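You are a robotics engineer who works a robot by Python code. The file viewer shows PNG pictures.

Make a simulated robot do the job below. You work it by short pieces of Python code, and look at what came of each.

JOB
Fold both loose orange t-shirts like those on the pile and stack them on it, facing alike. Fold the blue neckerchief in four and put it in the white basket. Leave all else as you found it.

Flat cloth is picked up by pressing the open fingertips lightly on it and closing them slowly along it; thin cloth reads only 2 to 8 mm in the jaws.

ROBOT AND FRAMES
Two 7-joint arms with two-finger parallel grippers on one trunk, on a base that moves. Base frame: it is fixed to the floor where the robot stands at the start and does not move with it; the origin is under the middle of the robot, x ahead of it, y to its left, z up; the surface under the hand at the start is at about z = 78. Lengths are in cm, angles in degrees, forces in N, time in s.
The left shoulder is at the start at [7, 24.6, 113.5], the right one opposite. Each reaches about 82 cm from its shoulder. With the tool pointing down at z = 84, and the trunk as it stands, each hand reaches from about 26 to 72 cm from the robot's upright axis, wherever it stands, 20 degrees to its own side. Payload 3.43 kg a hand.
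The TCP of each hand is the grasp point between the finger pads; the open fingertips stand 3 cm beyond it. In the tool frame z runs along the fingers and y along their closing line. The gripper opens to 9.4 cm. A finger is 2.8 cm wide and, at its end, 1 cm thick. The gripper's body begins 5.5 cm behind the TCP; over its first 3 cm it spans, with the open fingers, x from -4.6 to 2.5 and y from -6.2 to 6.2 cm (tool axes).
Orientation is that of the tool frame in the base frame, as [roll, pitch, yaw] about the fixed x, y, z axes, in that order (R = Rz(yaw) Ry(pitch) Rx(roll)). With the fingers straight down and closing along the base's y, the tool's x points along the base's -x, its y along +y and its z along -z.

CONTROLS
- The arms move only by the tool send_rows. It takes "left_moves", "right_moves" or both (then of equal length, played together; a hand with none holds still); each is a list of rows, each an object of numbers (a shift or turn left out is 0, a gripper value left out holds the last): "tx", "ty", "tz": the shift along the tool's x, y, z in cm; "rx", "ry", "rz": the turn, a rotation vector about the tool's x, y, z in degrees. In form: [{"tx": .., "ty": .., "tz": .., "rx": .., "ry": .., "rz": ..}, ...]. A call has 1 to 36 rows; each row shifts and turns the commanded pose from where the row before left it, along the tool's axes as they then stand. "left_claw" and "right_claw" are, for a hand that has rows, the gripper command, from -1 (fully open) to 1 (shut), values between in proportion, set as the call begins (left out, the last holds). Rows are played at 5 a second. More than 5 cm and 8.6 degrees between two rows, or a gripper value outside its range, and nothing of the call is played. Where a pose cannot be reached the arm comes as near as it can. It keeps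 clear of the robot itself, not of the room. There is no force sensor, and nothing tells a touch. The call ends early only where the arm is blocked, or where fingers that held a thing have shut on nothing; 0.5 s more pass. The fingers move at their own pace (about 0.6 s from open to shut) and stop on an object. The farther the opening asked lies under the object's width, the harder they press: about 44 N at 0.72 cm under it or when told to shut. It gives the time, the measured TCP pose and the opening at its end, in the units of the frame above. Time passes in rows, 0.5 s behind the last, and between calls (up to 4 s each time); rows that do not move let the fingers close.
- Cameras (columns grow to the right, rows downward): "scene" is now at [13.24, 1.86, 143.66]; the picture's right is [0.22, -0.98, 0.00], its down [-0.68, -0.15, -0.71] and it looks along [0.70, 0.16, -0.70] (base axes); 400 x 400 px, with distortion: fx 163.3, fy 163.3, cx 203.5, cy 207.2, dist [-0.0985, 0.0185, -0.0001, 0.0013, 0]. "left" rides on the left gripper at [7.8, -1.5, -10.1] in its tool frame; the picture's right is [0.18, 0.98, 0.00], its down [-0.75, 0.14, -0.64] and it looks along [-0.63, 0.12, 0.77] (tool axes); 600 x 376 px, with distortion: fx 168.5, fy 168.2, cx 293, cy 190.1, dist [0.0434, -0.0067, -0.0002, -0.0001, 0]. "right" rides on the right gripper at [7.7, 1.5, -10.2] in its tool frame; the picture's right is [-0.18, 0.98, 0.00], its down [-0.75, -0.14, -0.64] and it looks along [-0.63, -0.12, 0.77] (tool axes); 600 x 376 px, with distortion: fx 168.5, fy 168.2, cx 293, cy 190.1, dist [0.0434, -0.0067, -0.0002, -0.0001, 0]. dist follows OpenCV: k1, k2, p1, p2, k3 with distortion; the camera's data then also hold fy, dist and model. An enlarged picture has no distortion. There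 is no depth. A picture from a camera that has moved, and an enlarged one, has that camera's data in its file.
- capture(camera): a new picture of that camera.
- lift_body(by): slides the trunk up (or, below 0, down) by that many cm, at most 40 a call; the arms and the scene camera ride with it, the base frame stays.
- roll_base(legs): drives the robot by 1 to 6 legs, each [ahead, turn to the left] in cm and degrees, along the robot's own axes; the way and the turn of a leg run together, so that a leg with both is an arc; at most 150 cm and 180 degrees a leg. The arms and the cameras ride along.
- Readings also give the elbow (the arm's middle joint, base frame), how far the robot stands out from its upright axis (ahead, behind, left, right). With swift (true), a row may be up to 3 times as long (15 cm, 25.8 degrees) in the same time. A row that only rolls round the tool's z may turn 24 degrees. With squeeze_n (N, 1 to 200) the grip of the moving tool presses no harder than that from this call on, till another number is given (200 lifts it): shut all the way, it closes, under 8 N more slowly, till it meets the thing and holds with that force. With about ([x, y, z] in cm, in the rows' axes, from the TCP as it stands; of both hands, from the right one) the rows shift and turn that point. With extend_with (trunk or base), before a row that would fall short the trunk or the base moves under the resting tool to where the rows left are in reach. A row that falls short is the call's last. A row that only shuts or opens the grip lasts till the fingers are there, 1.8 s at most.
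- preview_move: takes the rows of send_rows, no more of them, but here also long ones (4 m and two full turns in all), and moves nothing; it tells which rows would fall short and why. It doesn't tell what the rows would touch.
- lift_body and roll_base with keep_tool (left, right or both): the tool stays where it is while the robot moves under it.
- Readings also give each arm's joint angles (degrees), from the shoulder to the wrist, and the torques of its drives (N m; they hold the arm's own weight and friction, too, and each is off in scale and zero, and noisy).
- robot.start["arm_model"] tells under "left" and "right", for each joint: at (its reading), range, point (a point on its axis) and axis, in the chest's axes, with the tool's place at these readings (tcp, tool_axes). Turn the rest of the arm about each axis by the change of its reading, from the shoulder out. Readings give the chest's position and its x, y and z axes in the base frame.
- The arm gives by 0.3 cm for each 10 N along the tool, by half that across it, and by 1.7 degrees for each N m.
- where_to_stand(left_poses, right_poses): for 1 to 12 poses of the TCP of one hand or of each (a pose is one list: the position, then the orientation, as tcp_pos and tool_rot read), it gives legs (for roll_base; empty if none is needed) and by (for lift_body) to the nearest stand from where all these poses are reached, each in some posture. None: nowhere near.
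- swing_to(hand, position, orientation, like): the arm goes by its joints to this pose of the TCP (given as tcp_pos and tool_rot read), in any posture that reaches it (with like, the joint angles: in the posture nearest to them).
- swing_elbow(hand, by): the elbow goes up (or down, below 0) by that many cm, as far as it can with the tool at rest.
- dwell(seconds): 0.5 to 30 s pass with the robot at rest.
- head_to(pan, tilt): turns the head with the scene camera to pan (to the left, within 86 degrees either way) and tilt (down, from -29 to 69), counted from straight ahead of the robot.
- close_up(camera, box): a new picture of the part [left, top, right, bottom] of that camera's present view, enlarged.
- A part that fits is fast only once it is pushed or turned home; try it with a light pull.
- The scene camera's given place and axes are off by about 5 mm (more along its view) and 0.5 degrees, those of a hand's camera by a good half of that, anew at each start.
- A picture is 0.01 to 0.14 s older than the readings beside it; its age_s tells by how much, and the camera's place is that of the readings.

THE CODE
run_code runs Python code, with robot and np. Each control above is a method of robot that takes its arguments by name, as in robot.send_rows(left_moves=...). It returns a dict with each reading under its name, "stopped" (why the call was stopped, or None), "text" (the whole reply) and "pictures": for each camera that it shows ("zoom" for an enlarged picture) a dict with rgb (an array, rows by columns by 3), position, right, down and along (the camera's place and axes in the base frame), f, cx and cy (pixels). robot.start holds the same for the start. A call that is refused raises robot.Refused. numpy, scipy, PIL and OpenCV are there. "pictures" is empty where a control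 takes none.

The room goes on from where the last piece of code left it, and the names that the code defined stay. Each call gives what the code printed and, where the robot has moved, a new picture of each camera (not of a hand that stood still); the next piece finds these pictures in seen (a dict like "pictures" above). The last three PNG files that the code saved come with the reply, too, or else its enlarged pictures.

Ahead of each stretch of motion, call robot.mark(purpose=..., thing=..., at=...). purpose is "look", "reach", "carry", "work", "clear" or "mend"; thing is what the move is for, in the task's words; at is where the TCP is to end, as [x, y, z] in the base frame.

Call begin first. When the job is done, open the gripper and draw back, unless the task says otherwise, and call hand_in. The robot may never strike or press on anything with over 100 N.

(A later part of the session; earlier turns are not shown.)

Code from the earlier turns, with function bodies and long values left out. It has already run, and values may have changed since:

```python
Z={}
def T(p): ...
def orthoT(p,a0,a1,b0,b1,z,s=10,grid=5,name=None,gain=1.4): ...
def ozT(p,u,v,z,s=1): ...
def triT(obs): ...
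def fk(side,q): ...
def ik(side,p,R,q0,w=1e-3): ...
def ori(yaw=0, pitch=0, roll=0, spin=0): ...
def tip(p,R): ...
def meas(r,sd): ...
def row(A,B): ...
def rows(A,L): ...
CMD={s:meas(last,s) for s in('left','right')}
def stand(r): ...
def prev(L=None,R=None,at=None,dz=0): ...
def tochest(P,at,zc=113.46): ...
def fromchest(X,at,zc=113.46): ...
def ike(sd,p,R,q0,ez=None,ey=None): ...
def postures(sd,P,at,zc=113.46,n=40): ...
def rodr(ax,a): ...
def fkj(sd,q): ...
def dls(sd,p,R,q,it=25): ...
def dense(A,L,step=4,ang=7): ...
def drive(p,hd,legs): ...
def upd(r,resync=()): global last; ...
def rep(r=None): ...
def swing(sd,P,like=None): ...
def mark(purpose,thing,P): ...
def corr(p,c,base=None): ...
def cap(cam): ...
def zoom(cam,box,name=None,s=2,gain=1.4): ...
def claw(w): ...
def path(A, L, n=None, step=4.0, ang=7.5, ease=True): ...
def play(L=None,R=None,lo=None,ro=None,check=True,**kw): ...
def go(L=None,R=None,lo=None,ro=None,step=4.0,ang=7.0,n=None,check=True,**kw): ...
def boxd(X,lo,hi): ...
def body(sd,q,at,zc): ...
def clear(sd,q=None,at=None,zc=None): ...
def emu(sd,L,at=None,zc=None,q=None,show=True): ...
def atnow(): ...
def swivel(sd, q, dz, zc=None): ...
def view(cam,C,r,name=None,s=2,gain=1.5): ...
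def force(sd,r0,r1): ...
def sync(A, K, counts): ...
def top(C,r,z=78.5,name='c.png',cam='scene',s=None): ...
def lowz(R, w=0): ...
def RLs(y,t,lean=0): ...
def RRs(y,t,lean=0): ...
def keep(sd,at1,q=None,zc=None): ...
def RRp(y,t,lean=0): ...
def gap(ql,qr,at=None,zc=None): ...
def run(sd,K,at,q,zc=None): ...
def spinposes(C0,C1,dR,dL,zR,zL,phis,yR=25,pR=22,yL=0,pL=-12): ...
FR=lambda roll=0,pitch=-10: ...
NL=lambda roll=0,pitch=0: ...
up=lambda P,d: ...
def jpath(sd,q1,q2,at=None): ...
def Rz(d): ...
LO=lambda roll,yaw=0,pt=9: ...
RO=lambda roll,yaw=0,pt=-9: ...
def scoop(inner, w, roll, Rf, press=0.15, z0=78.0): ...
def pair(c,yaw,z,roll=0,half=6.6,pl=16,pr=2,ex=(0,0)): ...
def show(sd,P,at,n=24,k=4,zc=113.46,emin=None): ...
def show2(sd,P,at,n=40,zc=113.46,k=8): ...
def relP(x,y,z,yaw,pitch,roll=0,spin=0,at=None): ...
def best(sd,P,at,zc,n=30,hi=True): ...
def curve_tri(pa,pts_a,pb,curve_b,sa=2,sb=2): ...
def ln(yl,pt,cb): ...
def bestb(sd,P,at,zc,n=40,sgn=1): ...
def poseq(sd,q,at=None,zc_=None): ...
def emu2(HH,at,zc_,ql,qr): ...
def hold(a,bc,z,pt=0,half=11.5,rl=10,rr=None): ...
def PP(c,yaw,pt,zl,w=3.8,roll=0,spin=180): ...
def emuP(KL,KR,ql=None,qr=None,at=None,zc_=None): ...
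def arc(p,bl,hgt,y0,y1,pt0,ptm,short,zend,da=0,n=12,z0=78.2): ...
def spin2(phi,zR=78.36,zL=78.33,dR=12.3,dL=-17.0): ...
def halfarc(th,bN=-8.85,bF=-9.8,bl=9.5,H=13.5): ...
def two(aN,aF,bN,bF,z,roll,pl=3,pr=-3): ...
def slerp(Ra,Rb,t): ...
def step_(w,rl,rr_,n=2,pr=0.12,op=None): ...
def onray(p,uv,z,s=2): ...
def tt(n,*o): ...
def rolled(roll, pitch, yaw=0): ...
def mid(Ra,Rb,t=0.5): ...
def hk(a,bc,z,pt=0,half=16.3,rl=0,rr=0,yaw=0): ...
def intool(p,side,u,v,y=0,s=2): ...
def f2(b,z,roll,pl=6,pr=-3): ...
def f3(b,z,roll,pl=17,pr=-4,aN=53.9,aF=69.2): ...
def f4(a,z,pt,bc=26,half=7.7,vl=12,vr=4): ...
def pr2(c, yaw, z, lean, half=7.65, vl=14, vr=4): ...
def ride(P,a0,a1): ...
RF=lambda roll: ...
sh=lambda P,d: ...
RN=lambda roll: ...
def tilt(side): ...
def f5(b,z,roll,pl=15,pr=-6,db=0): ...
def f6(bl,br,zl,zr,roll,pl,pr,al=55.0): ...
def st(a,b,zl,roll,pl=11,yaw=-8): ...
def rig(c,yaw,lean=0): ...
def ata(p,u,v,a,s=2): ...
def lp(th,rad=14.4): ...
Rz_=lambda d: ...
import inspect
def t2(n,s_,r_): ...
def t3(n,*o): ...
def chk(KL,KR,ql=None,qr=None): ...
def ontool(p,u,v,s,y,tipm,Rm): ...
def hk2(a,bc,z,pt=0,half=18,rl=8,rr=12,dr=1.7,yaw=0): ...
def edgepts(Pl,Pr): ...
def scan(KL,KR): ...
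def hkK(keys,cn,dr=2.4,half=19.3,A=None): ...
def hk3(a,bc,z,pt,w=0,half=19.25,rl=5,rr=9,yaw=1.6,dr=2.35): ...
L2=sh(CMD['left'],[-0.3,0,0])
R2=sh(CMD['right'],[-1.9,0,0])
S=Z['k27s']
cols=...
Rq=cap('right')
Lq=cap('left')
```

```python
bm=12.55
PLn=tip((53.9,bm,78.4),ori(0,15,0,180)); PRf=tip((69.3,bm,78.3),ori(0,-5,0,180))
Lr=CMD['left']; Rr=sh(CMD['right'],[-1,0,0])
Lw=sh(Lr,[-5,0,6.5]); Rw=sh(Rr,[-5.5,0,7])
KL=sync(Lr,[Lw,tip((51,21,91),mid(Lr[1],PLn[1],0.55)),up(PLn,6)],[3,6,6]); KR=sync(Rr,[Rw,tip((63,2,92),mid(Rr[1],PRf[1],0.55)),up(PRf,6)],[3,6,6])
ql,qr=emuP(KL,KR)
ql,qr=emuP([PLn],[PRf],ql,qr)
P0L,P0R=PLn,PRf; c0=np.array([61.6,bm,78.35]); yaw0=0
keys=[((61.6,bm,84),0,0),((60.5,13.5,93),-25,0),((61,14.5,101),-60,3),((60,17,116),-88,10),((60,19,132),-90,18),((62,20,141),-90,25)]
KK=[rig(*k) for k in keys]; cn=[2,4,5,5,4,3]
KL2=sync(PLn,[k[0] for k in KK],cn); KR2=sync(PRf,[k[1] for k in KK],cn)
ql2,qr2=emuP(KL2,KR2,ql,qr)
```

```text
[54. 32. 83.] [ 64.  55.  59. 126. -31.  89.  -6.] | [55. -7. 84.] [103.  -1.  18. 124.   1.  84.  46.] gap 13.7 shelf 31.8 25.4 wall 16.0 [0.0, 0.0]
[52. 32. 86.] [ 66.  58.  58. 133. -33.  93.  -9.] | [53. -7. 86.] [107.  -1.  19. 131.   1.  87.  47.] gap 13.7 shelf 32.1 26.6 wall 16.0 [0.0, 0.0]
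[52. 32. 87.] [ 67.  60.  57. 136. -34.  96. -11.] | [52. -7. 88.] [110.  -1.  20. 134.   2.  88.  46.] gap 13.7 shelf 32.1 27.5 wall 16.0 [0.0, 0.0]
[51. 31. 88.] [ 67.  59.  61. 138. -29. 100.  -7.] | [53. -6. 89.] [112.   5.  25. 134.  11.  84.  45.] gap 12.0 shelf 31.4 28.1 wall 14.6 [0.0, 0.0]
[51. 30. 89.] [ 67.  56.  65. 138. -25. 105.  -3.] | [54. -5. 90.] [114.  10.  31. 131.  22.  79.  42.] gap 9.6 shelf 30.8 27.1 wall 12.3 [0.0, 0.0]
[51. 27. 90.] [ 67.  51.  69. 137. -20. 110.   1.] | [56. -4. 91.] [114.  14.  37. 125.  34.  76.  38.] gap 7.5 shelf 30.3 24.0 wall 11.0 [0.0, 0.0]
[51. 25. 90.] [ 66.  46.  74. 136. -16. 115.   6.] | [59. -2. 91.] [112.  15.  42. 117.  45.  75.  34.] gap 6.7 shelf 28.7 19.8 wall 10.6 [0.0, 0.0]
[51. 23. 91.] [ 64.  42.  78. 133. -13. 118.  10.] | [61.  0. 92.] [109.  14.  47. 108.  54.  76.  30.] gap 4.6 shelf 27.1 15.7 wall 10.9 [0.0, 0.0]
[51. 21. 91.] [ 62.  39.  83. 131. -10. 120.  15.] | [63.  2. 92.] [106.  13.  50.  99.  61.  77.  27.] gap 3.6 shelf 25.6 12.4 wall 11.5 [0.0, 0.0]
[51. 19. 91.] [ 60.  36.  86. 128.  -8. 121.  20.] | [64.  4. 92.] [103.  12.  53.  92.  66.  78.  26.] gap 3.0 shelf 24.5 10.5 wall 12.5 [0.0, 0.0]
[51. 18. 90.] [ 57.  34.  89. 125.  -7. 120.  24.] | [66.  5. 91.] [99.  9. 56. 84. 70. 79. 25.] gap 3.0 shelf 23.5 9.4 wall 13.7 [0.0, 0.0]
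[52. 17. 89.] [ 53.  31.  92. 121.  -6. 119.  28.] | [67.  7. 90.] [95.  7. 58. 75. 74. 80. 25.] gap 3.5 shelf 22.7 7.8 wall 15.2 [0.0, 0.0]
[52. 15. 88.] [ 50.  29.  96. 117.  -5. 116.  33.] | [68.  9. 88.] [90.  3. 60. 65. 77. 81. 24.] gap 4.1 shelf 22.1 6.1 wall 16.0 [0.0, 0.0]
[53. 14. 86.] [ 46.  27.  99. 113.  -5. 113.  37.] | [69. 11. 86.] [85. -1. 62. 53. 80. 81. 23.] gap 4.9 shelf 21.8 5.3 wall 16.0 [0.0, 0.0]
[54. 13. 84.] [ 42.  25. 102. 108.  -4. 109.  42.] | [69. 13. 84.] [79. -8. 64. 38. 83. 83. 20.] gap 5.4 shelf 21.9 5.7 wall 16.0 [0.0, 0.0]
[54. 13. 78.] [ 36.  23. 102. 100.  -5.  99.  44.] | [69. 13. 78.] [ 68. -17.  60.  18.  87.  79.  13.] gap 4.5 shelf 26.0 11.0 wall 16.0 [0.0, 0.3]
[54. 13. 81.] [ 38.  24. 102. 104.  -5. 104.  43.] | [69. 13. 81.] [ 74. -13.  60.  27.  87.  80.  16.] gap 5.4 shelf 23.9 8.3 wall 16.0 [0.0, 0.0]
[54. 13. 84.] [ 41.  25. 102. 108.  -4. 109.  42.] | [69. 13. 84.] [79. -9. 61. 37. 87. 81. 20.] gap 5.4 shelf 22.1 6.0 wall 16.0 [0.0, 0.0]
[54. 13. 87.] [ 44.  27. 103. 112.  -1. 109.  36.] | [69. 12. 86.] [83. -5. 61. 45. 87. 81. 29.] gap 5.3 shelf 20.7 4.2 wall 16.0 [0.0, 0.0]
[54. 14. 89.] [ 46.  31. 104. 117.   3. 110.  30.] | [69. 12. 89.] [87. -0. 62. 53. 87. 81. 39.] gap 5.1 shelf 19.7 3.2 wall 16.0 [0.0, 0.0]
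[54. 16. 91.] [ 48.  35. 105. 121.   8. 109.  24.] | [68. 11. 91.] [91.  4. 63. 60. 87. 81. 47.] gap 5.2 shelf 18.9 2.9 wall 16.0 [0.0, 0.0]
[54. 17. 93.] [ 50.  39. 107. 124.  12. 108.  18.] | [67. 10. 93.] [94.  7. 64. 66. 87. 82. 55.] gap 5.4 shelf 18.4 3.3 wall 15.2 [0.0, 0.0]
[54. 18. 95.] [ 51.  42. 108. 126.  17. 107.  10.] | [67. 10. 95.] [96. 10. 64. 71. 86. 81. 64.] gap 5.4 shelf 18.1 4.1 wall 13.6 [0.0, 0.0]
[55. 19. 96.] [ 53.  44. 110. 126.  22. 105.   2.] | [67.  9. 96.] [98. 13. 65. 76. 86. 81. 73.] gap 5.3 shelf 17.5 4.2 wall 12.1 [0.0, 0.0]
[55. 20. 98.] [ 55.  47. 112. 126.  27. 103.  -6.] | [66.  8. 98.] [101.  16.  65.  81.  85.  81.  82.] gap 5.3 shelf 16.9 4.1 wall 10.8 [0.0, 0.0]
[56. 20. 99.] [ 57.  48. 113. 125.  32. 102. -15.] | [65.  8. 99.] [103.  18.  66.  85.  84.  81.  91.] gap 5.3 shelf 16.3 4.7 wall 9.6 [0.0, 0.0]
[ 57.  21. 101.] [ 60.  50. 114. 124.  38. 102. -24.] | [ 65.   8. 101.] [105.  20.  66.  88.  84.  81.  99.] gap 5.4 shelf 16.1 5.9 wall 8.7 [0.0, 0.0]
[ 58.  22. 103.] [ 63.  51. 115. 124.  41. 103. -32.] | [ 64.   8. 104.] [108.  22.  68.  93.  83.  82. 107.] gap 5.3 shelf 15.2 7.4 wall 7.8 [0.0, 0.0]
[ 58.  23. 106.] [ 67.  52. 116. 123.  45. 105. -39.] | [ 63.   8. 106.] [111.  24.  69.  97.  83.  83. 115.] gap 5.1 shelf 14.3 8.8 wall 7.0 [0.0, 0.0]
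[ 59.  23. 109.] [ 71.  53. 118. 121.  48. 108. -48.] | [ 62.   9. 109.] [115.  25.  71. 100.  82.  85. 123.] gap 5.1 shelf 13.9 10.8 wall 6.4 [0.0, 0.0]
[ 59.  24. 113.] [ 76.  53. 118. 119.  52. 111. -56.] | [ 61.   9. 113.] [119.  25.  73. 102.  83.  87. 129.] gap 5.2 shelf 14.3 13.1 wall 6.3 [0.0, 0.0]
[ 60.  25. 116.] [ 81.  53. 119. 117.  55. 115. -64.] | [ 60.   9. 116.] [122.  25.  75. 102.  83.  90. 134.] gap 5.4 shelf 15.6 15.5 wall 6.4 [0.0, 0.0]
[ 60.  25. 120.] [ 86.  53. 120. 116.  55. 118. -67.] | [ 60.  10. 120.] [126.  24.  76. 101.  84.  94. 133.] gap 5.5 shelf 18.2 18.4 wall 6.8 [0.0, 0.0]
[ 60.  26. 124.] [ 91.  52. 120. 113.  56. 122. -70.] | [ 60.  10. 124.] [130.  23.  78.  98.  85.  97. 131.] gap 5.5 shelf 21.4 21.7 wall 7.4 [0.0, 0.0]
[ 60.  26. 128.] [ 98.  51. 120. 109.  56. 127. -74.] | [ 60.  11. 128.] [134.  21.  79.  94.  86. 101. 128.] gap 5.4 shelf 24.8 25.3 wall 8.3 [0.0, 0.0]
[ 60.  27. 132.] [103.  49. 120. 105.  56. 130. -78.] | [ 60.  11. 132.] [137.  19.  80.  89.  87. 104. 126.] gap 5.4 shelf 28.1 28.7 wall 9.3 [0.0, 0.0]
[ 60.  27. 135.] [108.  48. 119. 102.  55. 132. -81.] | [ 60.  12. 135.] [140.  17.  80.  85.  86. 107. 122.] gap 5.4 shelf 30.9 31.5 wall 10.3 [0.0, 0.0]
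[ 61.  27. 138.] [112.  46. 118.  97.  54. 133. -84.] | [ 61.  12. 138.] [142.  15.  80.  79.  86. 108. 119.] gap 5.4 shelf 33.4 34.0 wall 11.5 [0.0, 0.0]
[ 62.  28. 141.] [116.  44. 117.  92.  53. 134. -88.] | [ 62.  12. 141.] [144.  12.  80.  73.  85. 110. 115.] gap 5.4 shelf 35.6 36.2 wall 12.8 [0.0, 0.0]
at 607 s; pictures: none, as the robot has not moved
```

```python
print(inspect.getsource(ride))
at0=atnow(); at1=[23.0,11.2,7.2]
La=tip((47,26,95),ori(-7,28,2,-130)); Ra=tip((51,-4,95),ori(-7,25,-4,130))
KL=sync(Lr,[Lw,La],[3,5]); KR=sync(Rr,[Rw,Ra],[3,5])
ql,qr=emuP(KL,KR)
Lb,Rb=ride(La,at0,at1),ride(Ra,at0,at1)
KL=sync(Lb,[up(PLn,6),PLn],[9,2]); KR=sync(Rb,[up(PRf,6),PRf],[9,2])
print(); ql,qr=emuP(KL,KR,ql,qr,at1)
keys=[((61.6,bm,84),0,0),((61.5,15.5,93),-35,0),((63.5,16.5,101),-72,0),((64,20,118),-88,8),((66.5,24.5,134),-90,20),((72,26,141),-90,28),((82,26,138.5),-90,33),((93,26,130),-90,40),((100.7,26,120),-90,45)]
KK=[rig(*k) for k in keys]; cn=[2,5,5,5,4,3,3,4,4]
KL2=sync(PLn,[k[0] for k in KK],cn); KR2=sync(PRf,[k[1] for k in KK],cn)
print(); ql2,qr2=emuP(KL2,KR2,ql,qr,at1)
```

```text
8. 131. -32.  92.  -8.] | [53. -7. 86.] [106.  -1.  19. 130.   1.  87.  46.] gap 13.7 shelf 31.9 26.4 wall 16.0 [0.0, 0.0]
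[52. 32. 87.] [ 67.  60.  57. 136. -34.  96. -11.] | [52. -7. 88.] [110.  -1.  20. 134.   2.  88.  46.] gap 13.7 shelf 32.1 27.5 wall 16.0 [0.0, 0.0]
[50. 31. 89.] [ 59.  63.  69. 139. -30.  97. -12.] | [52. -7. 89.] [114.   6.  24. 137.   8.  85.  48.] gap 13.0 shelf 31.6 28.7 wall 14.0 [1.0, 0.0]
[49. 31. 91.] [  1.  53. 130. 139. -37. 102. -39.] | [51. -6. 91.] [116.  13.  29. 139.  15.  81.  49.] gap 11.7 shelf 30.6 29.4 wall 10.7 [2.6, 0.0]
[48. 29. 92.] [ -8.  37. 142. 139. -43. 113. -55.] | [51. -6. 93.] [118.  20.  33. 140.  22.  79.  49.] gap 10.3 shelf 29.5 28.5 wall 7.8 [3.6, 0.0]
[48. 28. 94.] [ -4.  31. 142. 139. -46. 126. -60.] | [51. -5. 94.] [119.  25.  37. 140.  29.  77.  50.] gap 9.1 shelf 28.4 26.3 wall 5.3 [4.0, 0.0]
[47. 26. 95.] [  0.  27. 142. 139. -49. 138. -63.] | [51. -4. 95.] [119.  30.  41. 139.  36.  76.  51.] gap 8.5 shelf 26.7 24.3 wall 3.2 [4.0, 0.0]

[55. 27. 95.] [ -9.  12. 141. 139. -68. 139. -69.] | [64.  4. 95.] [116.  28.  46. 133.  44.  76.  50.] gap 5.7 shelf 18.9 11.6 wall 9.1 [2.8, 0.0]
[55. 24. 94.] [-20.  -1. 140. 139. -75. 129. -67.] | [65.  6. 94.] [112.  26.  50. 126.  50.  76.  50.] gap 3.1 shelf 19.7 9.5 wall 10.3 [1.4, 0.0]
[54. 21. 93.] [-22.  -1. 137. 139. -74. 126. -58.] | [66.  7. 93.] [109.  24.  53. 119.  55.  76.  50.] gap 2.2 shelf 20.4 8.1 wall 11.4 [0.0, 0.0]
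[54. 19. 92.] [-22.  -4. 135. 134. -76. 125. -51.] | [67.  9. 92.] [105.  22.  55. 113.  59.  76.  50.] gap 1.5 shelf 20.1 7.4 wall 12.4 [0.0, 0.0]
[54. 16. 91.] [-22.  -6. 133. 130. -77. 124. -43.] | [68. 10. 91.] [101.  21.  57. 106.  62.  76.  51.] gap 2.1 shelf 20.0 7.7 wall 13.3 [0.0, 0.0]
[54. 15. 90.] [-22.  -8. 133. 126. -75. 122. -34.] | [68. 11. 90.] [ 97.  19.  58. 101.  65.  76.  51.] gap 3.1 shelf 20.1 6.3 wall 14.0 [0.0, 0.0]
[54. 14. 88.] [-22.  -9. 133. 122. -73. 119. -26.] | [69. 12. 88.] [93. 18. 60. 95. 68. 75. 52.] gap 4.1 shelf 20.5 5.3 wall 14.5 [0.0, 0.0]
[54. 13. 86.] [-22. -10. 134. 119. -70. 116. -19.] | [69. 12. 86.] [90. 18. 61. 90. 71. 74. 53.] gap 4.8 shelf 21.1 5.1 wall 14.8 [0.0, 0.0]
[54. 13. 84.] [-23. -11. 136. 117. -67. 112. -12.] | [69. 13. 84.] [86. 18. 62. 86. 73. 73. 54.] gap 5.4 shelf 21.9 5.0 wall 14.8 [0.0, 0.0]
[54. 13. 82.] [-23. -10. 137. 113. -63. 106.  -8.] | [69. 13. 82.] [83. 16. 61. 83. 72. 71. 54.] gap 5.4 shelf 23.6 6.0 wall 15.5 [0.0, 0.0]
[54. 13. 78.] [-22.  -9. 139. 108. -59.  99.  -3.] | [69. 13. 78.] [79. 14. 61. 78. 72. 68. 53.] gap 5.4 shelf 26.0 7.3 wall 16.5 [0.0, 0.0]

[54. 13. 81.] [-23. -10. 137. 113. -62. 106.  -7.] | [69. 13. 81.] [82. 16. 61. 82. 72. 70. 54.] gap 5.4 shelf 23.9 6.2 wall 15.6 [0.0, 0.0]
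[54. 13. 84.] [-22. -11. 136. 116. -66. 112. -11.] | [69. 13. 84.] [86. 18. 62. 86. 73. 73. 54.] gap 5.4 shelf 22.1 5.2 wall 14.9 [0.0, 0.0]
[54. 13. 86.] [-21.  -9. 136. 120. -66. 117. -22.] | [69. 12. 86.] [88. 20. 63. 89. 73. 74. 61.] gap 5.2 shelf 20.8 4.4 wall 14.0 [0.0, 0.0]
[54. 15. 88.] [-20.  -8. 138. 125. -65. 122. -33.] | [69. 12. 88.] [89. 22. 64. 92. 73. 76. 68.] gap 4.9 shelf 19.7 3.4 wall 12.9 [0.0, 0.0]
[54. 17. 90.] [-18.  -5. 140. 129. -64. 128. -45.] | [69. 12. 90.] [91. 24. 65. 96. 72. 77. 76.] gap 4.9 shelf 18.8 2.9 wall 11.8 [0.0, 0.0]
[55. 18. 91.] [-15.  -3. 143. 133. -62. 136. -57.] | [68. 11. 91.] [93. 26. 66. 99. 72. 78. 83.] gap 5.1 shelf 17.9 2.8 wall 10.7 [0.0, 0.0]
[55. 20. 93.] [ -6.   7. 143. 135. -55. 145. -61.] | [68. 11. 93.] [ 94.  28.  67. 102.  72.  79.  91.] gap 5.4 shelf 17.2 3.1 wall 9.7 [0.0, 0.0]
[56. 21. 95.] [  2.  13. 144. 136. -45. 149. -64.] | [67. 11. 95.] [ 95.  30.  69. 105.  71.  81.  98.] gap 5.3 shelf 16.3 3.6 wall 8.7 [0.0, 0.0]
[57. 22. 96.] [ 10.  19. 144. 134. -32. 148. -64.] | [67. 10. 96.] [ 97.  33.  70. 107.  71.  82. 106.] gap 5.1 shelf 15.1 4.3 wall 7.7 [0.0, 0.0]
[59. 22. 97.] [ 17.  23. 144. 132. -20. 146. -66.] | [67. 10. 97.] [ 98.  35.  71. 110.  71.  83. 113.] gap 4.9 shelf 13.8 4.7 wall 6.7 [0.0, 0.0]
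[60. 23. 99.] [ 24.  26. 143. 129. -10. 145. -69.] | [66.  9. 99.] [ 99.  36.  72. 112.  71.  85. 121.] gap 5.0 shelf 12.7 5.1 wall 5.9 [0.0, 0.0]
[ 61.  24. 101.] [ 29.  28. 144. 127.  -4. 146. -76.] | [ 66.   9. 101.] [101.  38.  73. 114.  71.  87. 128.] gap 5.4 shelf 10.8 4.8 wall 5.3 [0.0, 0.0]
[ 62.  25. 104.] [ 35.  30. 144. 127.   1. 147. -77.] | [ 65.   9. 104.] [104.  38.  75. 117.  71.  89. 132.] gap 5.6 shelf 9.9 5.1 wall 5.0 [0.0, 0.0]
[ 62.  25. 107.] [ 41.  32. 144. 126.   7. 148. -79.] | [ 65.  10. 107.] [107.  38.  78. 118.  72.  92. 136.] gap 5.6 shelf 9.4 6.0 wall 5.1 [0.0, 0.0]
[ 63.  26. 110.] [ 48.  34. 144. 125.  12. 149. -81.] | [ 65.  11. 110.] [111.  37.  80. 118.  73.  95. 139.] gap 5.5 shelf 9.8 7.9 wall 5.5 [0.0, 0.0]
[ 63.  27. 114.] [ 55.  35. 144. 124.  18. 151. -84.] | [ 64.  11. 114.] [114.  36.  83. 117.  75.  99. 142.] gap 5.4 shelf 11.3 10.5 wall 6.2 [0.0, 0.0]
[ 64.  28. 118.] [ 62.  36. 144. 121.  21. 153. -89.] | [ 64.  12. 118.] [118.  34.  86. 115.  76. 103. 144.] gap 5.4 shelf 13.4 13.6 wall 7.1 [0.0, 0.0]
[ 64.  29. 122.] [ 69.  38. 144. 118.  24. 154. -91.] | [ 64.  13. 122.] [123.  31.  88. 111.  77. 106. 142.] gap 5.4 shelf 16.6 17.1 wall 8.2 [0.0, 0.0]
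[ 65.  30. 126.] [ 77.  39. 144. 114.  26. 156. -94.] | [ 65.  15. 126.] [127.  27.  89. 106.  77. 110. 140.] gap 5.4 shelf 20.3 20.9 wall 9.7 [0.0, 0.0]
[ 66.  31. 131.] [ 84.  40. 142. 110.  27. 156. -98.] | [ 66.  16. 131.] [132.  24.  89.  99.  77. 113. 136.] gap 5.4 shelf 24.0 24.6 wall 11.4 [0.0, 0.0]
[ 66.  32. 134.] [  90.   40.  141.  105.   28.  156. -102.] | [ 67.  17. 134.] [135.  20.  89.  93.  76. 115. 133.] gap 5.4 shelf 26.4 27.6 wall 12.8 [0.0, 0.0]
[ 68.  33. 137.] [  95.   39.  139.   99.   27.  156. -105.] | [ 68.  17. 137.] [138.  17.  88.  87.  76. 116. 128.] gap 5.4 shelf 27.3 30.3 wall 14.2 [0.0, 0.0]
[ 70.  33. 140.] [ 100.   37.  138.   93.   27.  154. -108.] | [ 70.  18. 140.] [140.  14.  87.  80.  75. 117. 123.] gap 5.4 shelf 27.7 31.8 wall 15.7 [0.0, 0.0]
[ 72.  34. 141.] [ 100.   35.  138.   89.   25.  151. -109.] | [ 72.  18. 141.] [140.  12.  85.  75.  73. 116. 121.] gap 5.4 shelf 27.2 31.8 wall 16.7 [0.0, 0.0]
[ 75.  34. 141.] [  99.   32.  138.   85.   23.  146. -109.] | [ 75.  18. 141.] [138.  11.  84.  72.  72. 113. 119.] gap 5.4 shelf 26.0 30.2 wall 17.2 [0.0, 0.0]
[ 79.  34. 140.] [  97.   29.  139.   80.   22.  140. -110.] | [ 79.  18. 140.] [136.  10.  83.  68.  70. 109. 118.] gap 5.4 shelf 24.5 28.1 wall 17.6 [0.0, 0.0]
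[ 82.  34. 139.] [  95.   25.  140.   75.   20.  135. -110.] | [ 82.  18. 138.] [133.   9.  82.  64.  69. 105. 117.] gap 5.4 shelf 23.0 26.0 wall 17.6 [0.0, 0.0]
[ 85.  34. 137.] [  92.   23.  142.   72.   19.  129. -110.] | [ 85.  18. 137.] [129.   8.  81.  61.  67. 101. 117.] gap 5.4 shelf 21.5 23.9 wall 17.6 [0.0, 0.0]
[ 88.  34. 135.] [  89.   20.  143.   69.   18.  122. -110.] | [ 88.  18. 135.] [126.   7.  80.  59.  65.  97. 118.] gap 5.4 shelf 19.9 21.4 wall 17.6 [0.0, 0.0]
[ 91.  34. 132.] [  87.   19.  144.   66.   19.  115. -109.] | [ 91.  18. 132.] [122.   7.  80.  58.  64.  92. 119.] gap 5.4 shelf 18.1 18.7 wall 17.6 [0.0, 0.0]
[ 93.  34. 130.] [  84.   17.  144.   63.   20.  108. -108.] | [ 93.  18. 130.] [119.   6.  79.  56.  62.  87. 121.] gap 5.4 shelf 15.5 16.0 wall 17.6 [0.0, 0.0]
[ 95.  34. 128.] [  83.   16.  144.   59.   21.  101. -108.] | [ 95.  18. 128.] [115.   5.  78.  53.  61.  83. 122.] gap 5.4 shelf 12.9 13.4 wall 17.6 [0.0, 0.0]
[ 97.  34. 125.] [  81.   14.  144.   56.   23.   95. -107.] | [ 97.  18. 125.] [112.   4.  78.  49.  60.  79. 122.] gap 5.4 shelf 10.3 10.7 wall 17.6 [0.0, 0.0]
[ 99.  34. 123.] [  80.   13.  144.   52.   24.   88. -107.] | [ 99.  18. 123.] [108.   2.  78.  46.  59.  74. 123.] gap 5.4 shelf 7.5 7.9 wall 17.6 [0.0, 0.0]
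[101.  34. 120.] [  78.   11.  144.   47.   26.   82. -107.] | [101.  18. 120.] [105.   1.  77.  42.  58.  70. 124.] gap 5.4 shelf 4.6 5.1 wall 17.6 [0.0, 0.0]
at 607 s; pictures: none, as the robot has not moved
```

```python
Lw=tip((53,31.5,85.5),ori(1.6,38,4,-92)); Rw=tip((52.5,-7.3,86.3),ori(1.6,38,-8,92))
La=tip((52.5,23,92),ori(-7,15,1,-150)); Ra=tip((56,-4,92),ori(-7,8,-2,150))
KLw=sync(Lr,[Lw,La],[3,8]); KRw=sync(Rr,[Rw,Ra],[3,8])
ql,qr=emuP(KLw,KRw)
Lb,Rb=ride(La,at0,at1),ride(Ra,at0,at1)
print(Lb[0]+3*Lb[1][:,2],Rb[0]+3*Rb[1][:,2])
KL=sync(Lb,[up(PLn,5),PLn],[7,2]); KR=sync(Rb,[up(PRf,5),PRf],[7,2])
print(); ql,qr=emuP(KL,KR,ql,qr,at1)
print(); ql2,qr2=emuP(KL2[1::2],KR2[1::2],ql,qr,at1)
```

```text
[55. 32. 82.] [ 65.  55.  60. 124. -26.  86.  -6.] | [55. -7. 83.] [103.   2.  18. 123.   2.  79.  46.] gap 14.1 shelf 31.3 25.3 wall 16.0 [0.0, 0.0]
[54. 32. 84.] [ 67.  58.  60. 129. -23.  87.  -8.] | [53. -7. 85.] [107.   3.  19. 129.   3.  79.  46.] gap 14.3 shelf 31.0 26.4 wall 15.3 [0.0, 0.0]
[53. 32. 86.] [ 68.  60.  61. 132. -19.  87. -10.] | [52. -7. 86.] [111.   6.  20. 132.   6.  76.  45.] gap 14.5 shelf 30.3 27.5 wall 14.2 [0.0, 0.0]
[53. 31. 87.] [ 69.  60.  64. 134. -13.  88.  -8.] | [53. -7. 87.] [113.  11.  23. 133.  13.  73.  45.] gap 14.0 shelf 29.4 28.0 wall 11.8 [0.0, 0.0]
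[53. 31. 88.] [ 70.  60.  67. 135.  -7.  90.  -6.] | [53. -7. 88.] [115.  15.  27. 133.  21.  70.  45.] gap 13.6 shelf 28.5 28.1 wall 9.6 [0.0, 0.0]
[53. 30. 89.] [ 71.  60.  70. 135.  -1.  91.  -3.] | [53. -7. 89.] [117.  20.  30. 133.  29.  68.  45.] gap 13.2 shelf 27.7 27.0 wall 7.7 [0.0, 0.0]
[53. 29. 90.] [ 71.  58.  74. 135.   4.  93.   0.] | [53. -6. 90.] [117.  24.  32. 132.  37.  66.  44.] gap 13.0 shelf 26.7 24.7 wall 5.9 [0.0, 0.0]
[53. 28. 90.] [ 71.  57.  77. 134.   9.  94.   4.] | [53. -6. 91.] [117.  27.  35. 130.  45.  65.  44.] gap 13.0 shelf 25.0 22.3 wall 4.4 [0.0, 0.0]
[53. 26. 91.] [ 70.  55.  80. 133.  14.  96.   8.] | [54. -5. 92.] [117.  30.  38. 127.  52.  64.  43.] gap 13.1 shelf 23.5 19.9 wall 3.2 [0.0, 0.0]
[53. 25. 92.] [ 69.  53.  84. 132.  18.  97.  12.] | [55. -5. 92.] [115.  32.  41. 123.  59.  64.  43.] gap 13.4 shelf 22.1 17.6 wall 2.3 [0.0, 0.0]
[52. 23. 92.] [ 68.  50.  87. 130.  22.  97.  17.] | [56. -4. 92.] [113.  34.  44. 119.  65.  64.  43.] gap 12.9 shelf 20.9 15.4 wall 1.8 [0.0, 0.0]
[60.69 28.37 92.  ] [67.46  1.99 92.  ]

[59. 25. 92.] [ 67.  43.  86. 130.  17. 102.  25.] | [68.  5. 92.] [110.  29.  47. 114.  69.  65.  45.] gap 7.1 shelf 14.4 7.0 wall 8.7 [0.0, 0.0]
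[58. 21. 91.] [ 65.  36.  85. 128.  13. 106.  33.] | [68.  7. 91.] [106.  25.  50. 109.  72.  66.  47.] gap 2.9 shelf 15.8 6.0 wall 10.7 [0.0, 0.0]
[56. 18. 90.] [ 63.  30.  84. 126.   9. 108.  39.] | [69.  9. 90.] [103.  22.  52. 103.  74.  67.  49.] gap 1.2 shelf 17.2 5.3 wall 12.5 [0.0, 0.0]
[55. 16. 88.] [ 60.  25.  83. 123.   6. 110.  45.] | [69. 10. 88.] [99. 19. 53. 98. 76. 67. 51.] gap 1.9 shelf 18.7 4.9 wall 14.0 [0.0, 0.0]
[55. 14. 87.] [ 57.  22.  82. 121.   3. 110.  50.] | [69. 12. 87.] [96. 17. 54. 93. 78. 67. 52.] gap 3.5 shelf 20.1 5.0 wall 15.1 [0.0, 0.0]
[54. 13. 85.] [ 54.  20.  81. 118.   0. 109.  55.] | [69. 12. 85.] [93. 15. 55. 89. 79. 67. 54.] gap 4.7 shelf 21.4 4.9 wall 15.9 [0.0, 0.0]
[54. 13. 83.] [ 51.  19.  81. 115.  -2. 108.  59.] | [69. 13. 83.] [89. 15. 55. 85. 81. 66. 55.] gap 5.4 shelf 22.6 5.1 wall 16.3 [0.0, 0.0]
[54. 13. 81.] [ 48.  19.  81. 112.  -3. 104.  59.] | [69. 13. 81.] [87. 13. 55. 82. 80. 65. 55.] gap 5.4 shelf 24.1 5.9 wall 16.9 [0.0, 0.0]
[54. 13. 78.] [ 46.  19.  80. 108.  -4. 100.  60.] | [69. 13. 78.] [83. 12. 54. 78. 80. 63. 55.] gap 5.4 shelf 26.0 6.8 wall 17.6 [0.0, 0.0]

[54. 13. 84.] [ 52.  19.  82. 116.  -2. 109.  58.] | [69. 13. 84.] [90. 15. 56. 86. 81. 67. 55.] gap 5.4 shelf 22.1 4.9 wall 16.2 [0.0, 0.0]
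[54. 15. 88.] [ 57.  27.  83. 125.   6. 106.  46.] | [69. 12. 88.] [95. 19. 57. 92. 81. 69. 70.] gap 4.9 shelf 19.7 3.4 wall 14.2 [0.0, 0.0]
[55. 18. 91.] [ 62.  38.  86. 133.  16.  99.  31.] | [68. 11. 91.] [99. 23. 59. 99. 81. 71. 85.] gap 5.1 shelf 17.9 2.8 wall 12.0 [0.0, 0.0]
[56. 21. 95.] [ 67.  46.  90. 136.  28.  94.  13.] | [67. 11. 95.] [103.  27.  60. 105.  80.  73. 100.] gap 5.3 shelf 16.3 3.6 wall 10.0 [0.0, 0.0]
[59. 22. 97.] [ 72.  49.  93. 132.  43.  90.  -8.] | [67. 10. 97.] [106.  32.  62. 110.  80.  75. 115.] gap 4.9 shelf 13.8 4.7 wall 8.0 [0.0, 0.0]
[ 61.  24. 101.] [ 77.  50.  96. 127.  55.  91. -31.] | [ 66.   9. 101.] [110.  35.  64. 114.  80.  78. 130.] gap 5.4 shelf 10.8 4.8 wall 6.4 [0.0, 0.0]
[ 62.  25. 107.] [ 84.  53.  99. 126.  61.  96. -42.] | [ 65.  10. 107.] [117.  36.  68. 118.  81.  83. 138.] gap 5.6 shelf 9.4 6.0 wall 5.9 [0.0, 0.0]
[ 63.  27. 114.] [ 93.  54. 104. 124.  68. 103. -54.] | [ 64.  11. 114.] [124.  34.  74. 117.  85.  90. 143.] gap 5.4 shelf 11.3 10.5 wall 6.6 [0.0, 0.0]
[ 64.  29. 122.] [102.  54. 107. 118.  71. 111. -65.] | [ 64.  13. 122.] [132.  30.  78. 111.  87.  97. 143.] gap 5.4 shelf 16.6 17.1 wall 8.3 [0.0, 0.0]
[ 66.  31. 131.] [112.  53. 109. 110.  71. 118. -75.] | [ 66.  16. 131.] [140.  23.  81.  99.  88. 105. 137.] gap 5.4 shelf 24.0 24.6 wall 11.4 [0.0, 0.0]
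[ 68.  33. 137.] [119.  50. 108.  99.  69. 122. -84.] | [ 68.  17. 137.] [145.  17.  80.  87.  86. 109. 129.] gap 5.4 shelf 29.6 30.3 wall 14.3 [0.0, 0.0]
[ 72.  34. 141.] [121.  45. 107.  89.  66. 120. -89.] | [ 72.  18. 141.] [146.  12.  77.  75.  84. 109. 122.] gap 5.4 shelf 31.2 31.8 wall 16.8 [0.0, 0.0]
[ 79.  34. 140.] [117.  40. 106.  80.  63. 112. -91.] | [ 79.  18. 140.] [141.   9.  75.  68.  81. 103. 119.] gap 5.4 shelf 27.5 28.1 wall 17.6 [0.0, 0.0]
[ 85.  34. 137.] [112.  34. 106.  72.  62. 102. -93.] | [ 85.  18. 137.] [134.   7.  73.  61.  78.  96. 119.] gap 5.4 shelf 23.3 23.9 wall 17.6 [0.0, 0.0]
[ 91.  34. 132.] [105.  31. 106.  66.  61.  92. -93.] | [ 91.  18. 132.] [127.   6.  71.  58.  75.  86. 121.] gap 5.4 shelf 18.2 18.7 wall 17.6 [0.0, 0.0]
[ 95.  34. 128.] [ 99.  27. 107.  60.  60.  82. -93.] | [ 95.  18. 128.] [120.   4.  69.  53.  72.  78. 124.] gap 5.4 shelf 12.9 13.4 wall 17.6 [0.0, 0.0]
[ 99.  34. 123.] [ 93.  22. 108.  52.  60.  72. -95.] | [ 99.  18. 123.] [112.   1.  68.  46.  69.  70. 125.] gap 5.4 shelf 7.5 7.9 wall 17.6 [0.0, 0.0]
at 607 s; pictures: none, as the robot has not moved
```

```python
La=tip((52,24,91),ori(-7,14,1,-150)); Ra=tip((57,-1,92),ori(-7,10,-3,120))
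KLw=sync(Lr,[Lw,La],[4,7]); KRw=sync(Rr,[Rw,Ra],[4,7])
ql,qr=chk(KLw,KRw)
Lb,Rb=ride(La,at0,at1),ride(Ra,at0,at1)
KL=sync(Lb,[tip((54,20,88),ori(0,15,0,-170)),up(PLn,5)],[4,4]); KR=sync(Rb,[tip((69.5,9.5,88),ori(0,-3,0,155)),up(PRf,5)],[4,4])
emuP(KL,KR,ql,qr,at1)
assert clear('right',qr)['wall']>3.5
mark('work','blue neckerchief',Rr)
go(L=[Lr],R=[Rr],n=2)
mark('clear','blue neckerchief',La)
play([Lr],[Rr],lo=2.4,ro=2.6)
play(KLw,KRw)
rep()
Z['k28s']=view('scene',(62,13,79),23,'k28s.png',3,1.6)
```

```text
wall 7.0 gap 8.1 shelf 17.3 err 0.0 [ 67.  52.  86. 130.  22.  95.  16.] [116.  22.  41. 116.  71.  58.  20.]
[58. 27. 90.] [ 65.  48.  85. 132.  17.  99.  25.] | [69.  6. 91.] [113.  21.  43. 110.  76.  60.  22.] gap 8.7 shelf 15.8 6.6 wall 12.6 [0.0, 0.0]
[56. 24. 90.] [ 62.  44.  84. 133.  12. 102.  34.] | [69.  7. 90.] [109.  20.  46. 105.  80.  61.  25.] gap 6.6 shelf 17.6 5.1 wall 13.2 [0.0, 0.0]
[55. 22. 89.] [ 60.  40.  83. 133.   8. 105.  41.] | [69.  9. 89.] [105.  19.  47. 100.  83.  62.  29.] gap 5.7 shelf 19.1 4.0 wall 13.7 [0.0, 0.0]
[54. 20. 88.] [ 58.  35.  82. 130.   4. 107.  47.] | [70. 10. 88.] [102.  19.  49.  96.  86.  63.  33.] gap 5.4 shelf 19.9 3.4 wall 14.0 [0.0, 0.0]
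[54. 18. 87.] [ 56.  31.  82. 127.   2. 108.  50.] | [69. 10. 87.] [100.  17.  50.  93.  87.  62.  39.] gap 4.6 shelf 20.4 4.0 wall 15.0 [0.0, 0.0]
[54. 16. 86.] [ 55.  27.  82. 123.   1. 108.  53.] | [69. 11. 86.] [97. 15. 50. 90. 87. 62. 44.] gap 4.5 shelf 21.0 4.3 wall 15.9 [0.0, 0.0]
[54. 14. 85.] [ 53.  23.  82. 119.  -1. 108.  56.] | [69. 12. 85.] [95. 13. 50. 88. 87. 62. 50.] gap 4.9 shelf 21.7 4.5 wall 16.8 [0.0, 0.0]
[54. 13. 83.] [ 51.  19.  82. 115.  -2. 108.  58.] | [69. 13. 83.] [93. 12. 50. 85. 87. 62. 56.] gap 5.4 shelf 22.6 5.0 wall 17.6 [0.0, 0.0]
l tip [51.83 23.99 91.05] d [-0.18 -0.01  0.05] ang 0.3 op 2.38 q [ 68.  54.  85. 131.  22.  94.  17.] elb [ 38.  56. 118.] tq [12.84, 1.54, 6.12, 4.86]
r tip [56.94 -1.06 92.07] d [-0.06 -0.08  0.07] ang 0.3 op 2.6 q [116.  22.  42. 116.  71.  59.  20.] elb [ 46. -23. 136.] tq [14.58, 0.86, 5.14, -2.06]
t 611.0 stand (array([13.  , 10.56]), np.float64(0.20000000000000018)) zc 126.03 out [50.0, 27.0, 53.0, 41.0] stopped None
at 611 s; pictures: scene, right, left, k28s.png
```

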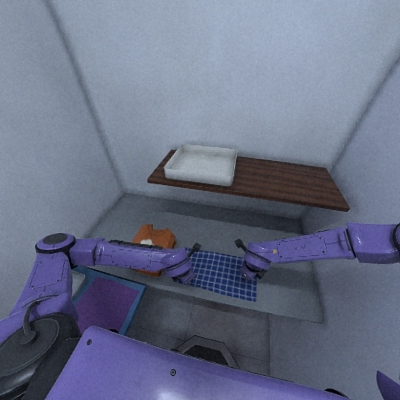

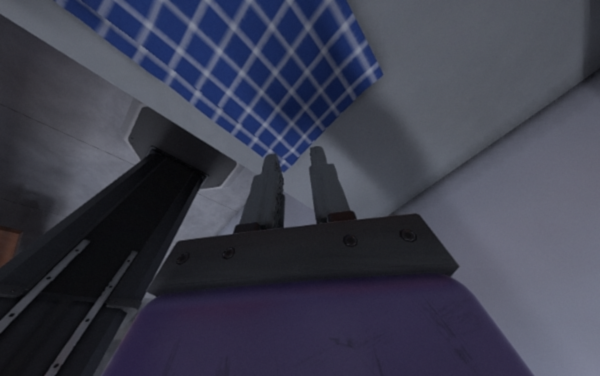

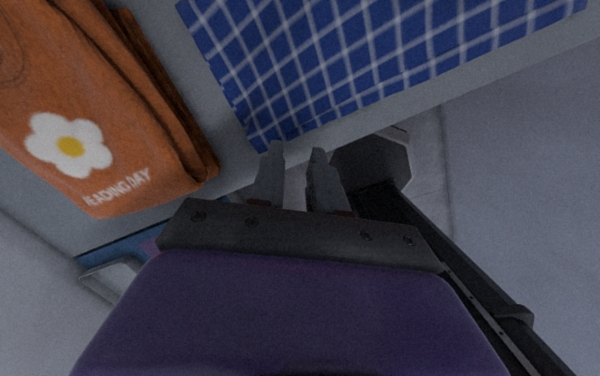

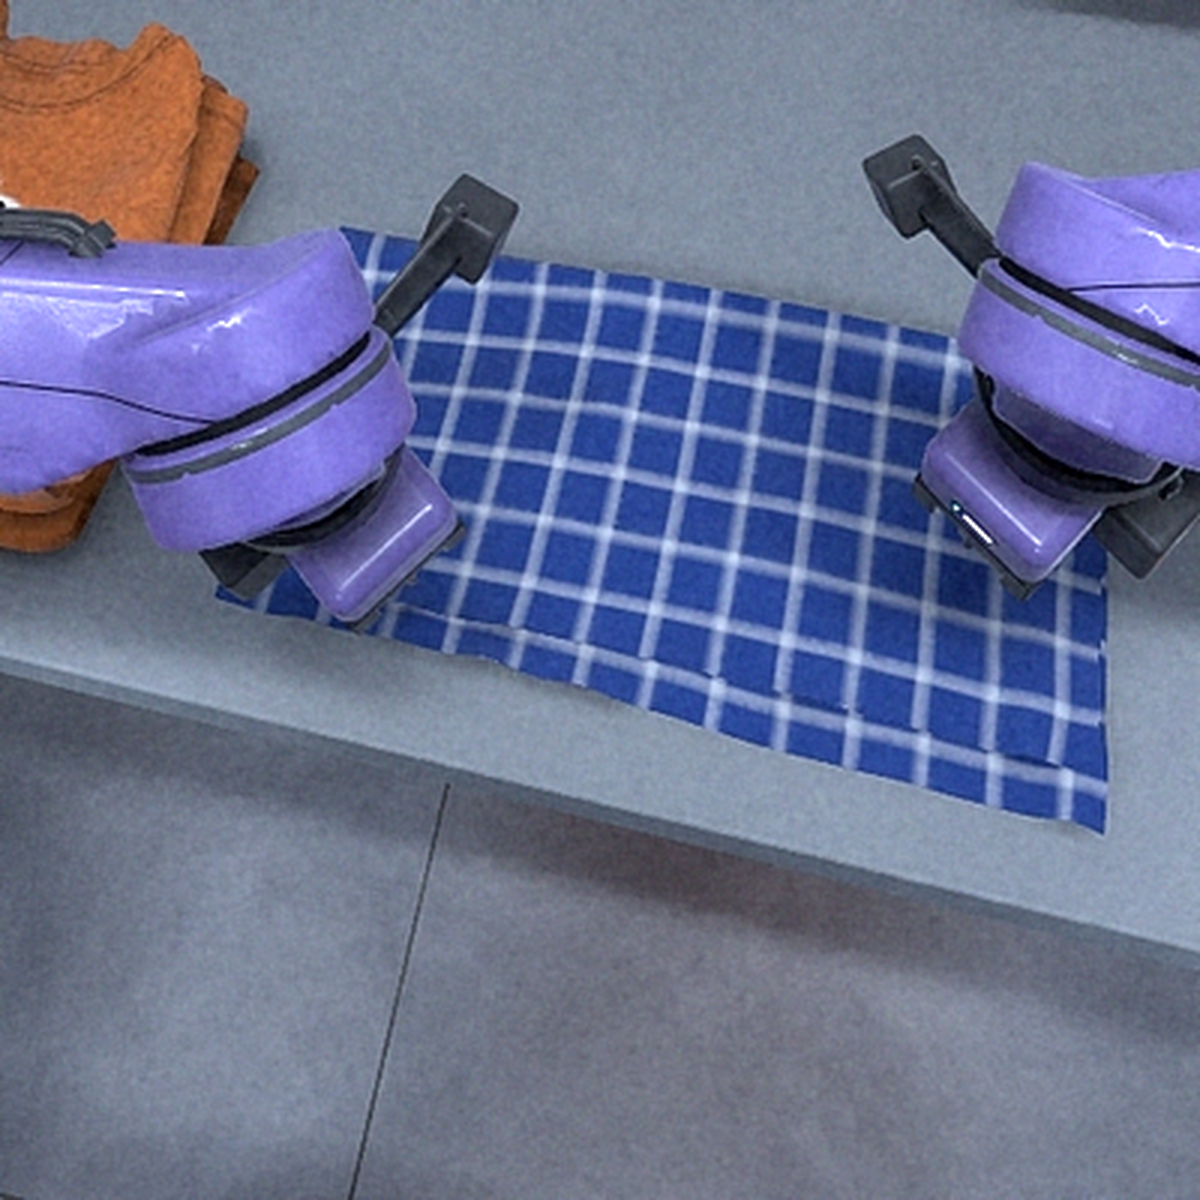

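```python
Z['k29l']=zoom('left',[150,0,450,188],'k29l.png',2,2.4)
Z['k29r']=zoom('right',[90,0,400,194],'k29r.png',2,2.4)
Z['k29s']=view('scene',(54,12.5,78),8,'k29s.png',3,1.7)
S=Z['k28s']
print('lower',[np.round(ozT(S,*uv,78.1,3)[:2],1).tolist() for uv in [(216,597),(450,652),(643,706),(780,750),(920,785),(1105,835)]])
print('top',[np.round(ozT(S,*uv,78.2,3)[:2],1).tolist() for uv in [(455,620),(580,640),(650,659),(780,692),(918,730),(1057,765)]])
print('crease',[np.round(ozT(S,*uv,78.6,3)[:2],1).tolist() for uv in [(340,226),(543,262),(657,279),(717,290),(775,301),(955,338)]])
```

```text
lower [[51.7, 32.0], [51.7, 21.1], [51.3, 12.4], [50.9, 6.4], [50.8, 0.5], [50.5, -7.1]]
top [[53.0, 21.2], [53.4, 15.6], [53.3, 12.4], [53.1, 6.6], [52.9, 0.7], [52.7, -5.1]]
crease [[71.0, 32.0], [71.2, 21.1], [71.5, 15.1], [71.5, 12.0], [71.6, 9.0], [71.4, -0.1]]
at 611 s; pictures: k29l.png, k29r.png, k29s.png
```

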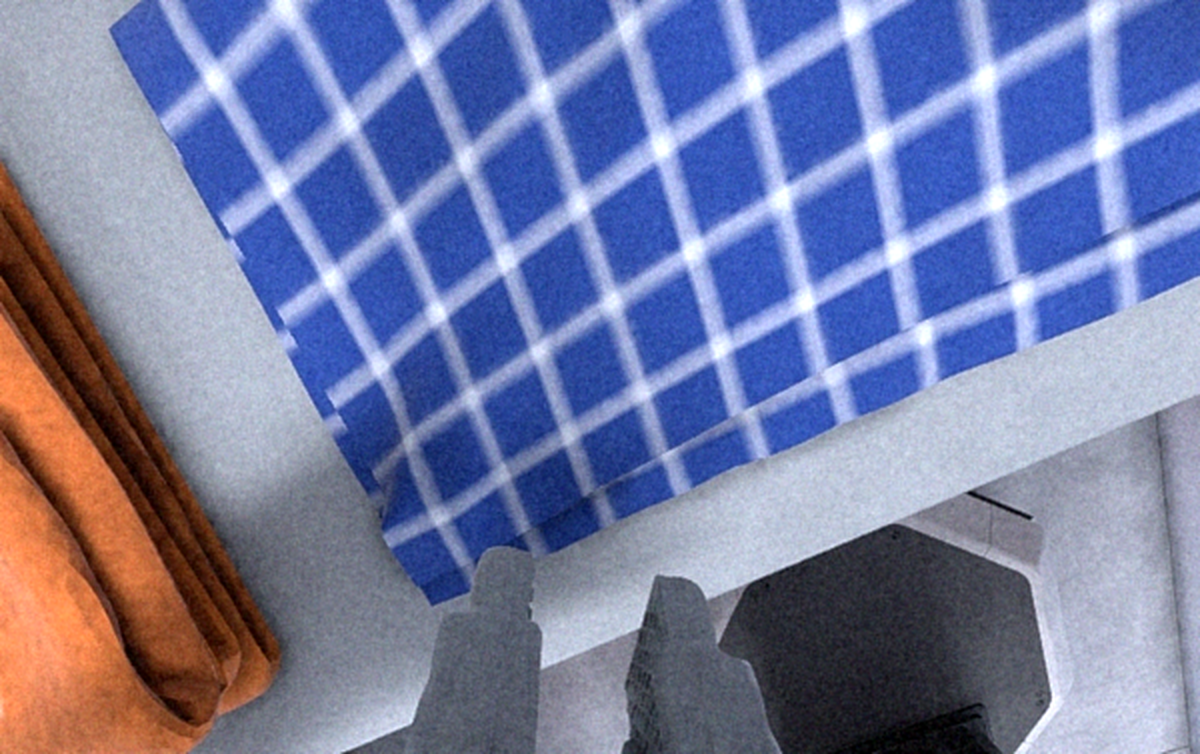

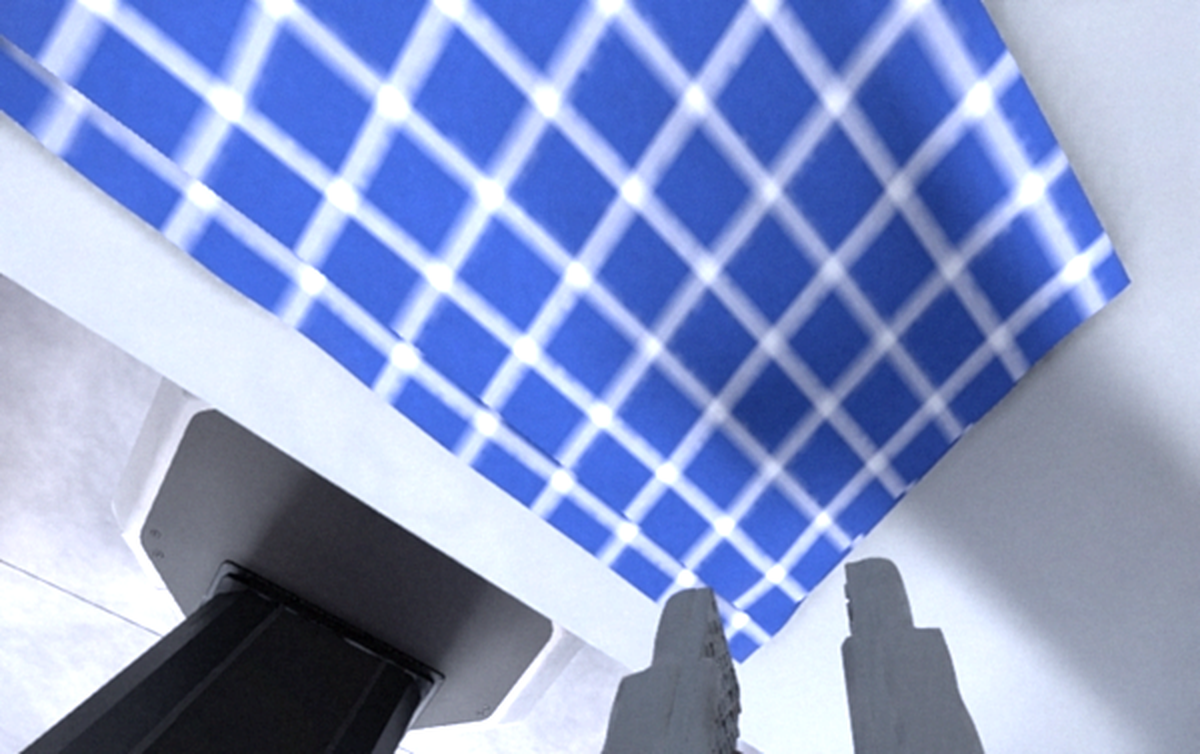

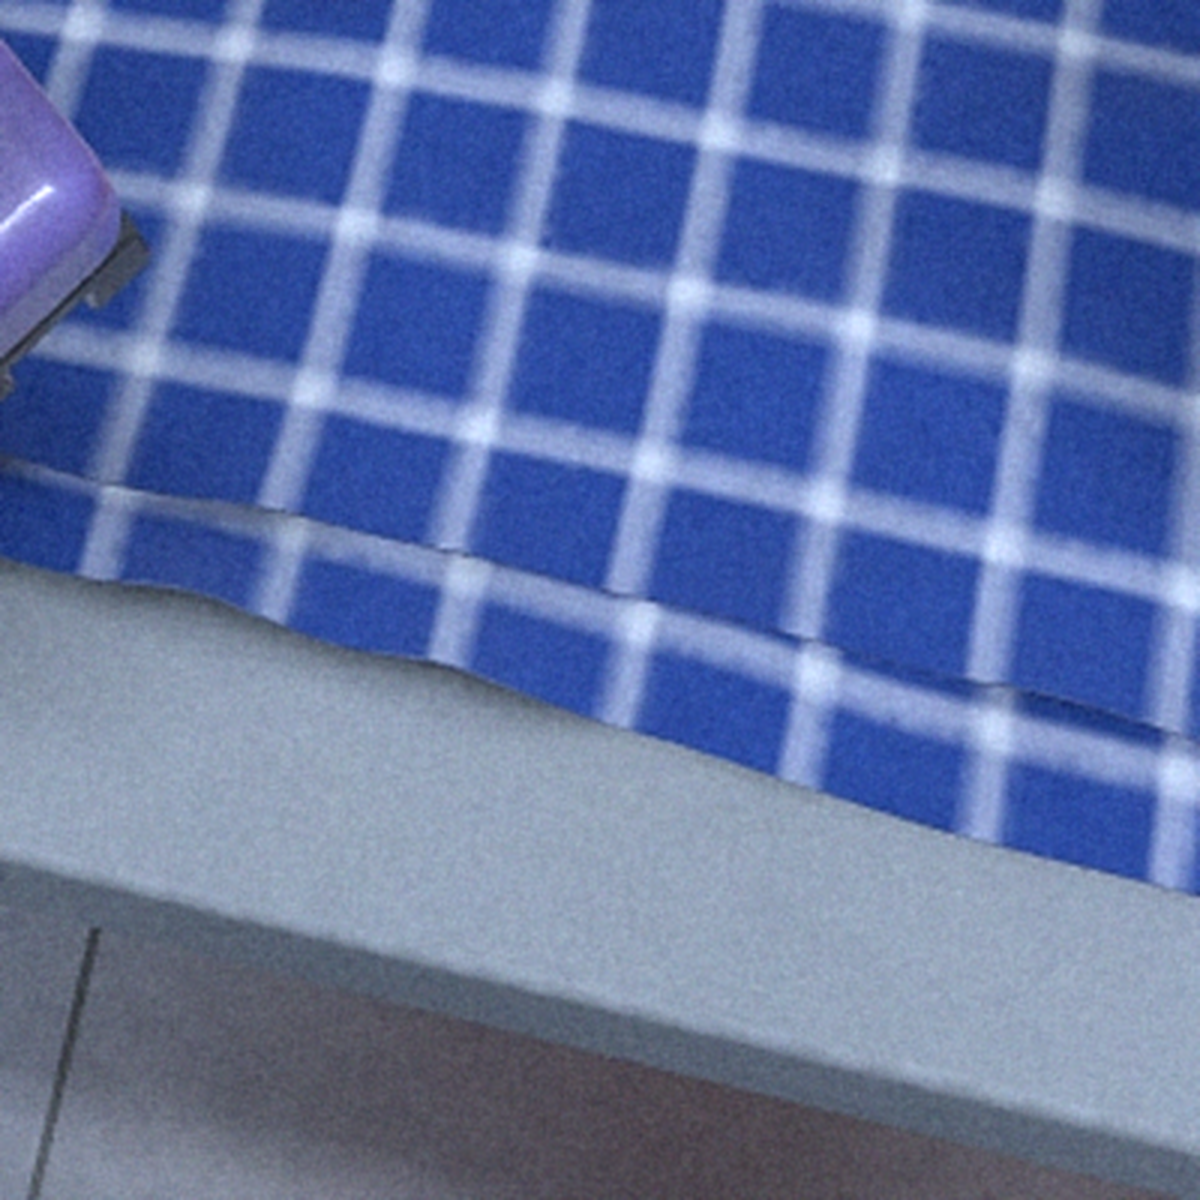

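```python
Lq,Rq=Z['k29l'],Z['k29r']
print('L',[np.round(ozT(Lq,*uv,78.15,2)[:2],2).tolist() for uv in [(432,604),(110,32),(930,385),(913,323),(1030,345),(1010,280),(1128,307),(1117,232)]])
print('R',[np.round(ozT(Rq,*uv,78.15,2)[:2],2).tolist() for uv in [(742,663),(1130,282),(285,325),(385,395),(465,460),(318,262),(410,338)]])
mark('reach','blue neckerchief',PLn)
r=robot.roll_base(legs=[[10,7]]); upd(r,['left','right']); rep()
```

```text
L [[51.84, 31.96], [71.23, 31.99], [51.29, 12.37], [53.31, 12.45], [51.09, 9.27], [53.17, 9.51], [50.87, 6.44], [53.04, 6.5]]
R [[51.01, -7.06], [71.49, -8.25], [51.61, 12.42], [51.63, 9.32], [51.36, 6.36], [53.87, 12.34], [53.72, 9.46]]
l tip [59.75 29.18 91.11] d [0. 0. 0.] ang 0.0 op 2.38 q [ 68.  54.  85. 131.  23.  94.  17.] elb [ 42.  59. 118.] tq [12.45, 2.27, 5.74, 4.66]
r tip [67.8   4.95 92.1 ] d [0. 0. 0.] ang 0.0 op 2.6 q [116.  22.  42. 116.  70.  58.  20.] elb [ 60. -19. 136.] tq [14.52, 0.49, 5.26, -2.19]
t 612.9 stand (array([22.88, 10.33]), np.float64(6.700000000000001)) zc 126.03 out [50.0, 27.0, 53.0, 41.0] stopped None
at 613 s; pictures: scene, right, left
```

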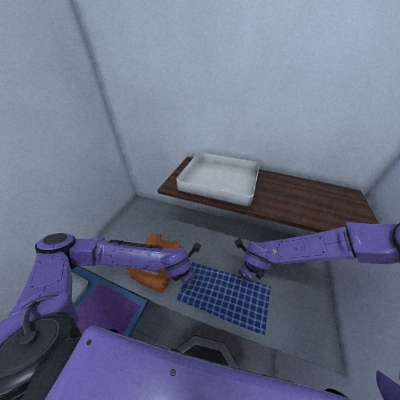

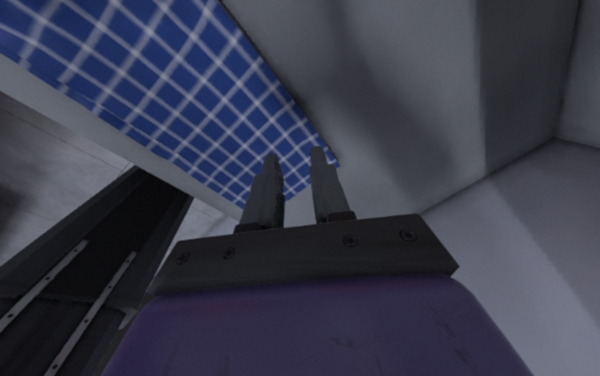

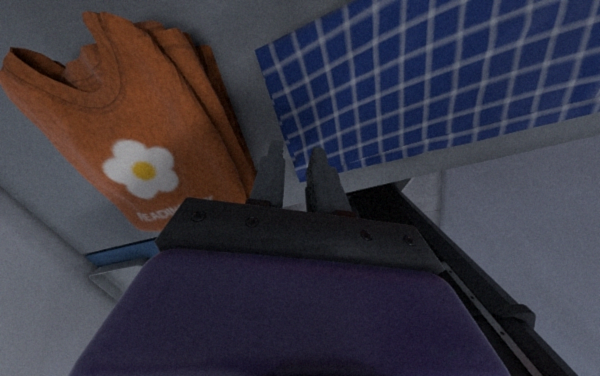

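```python
Z['k30s']=view('scene',(61,12.5,78),22,'k30s.png',3,1.7)
Z['k30b']=view('scene',(92.5,26,119),17,'k30b.png',2,1.2)
Z['k30l']=zoom('left',[240,0,540,188],'k30l.png',2,2.4)
```

```text
at 613 s; pictures: k30s.png, k30b.png, k30l.png
```

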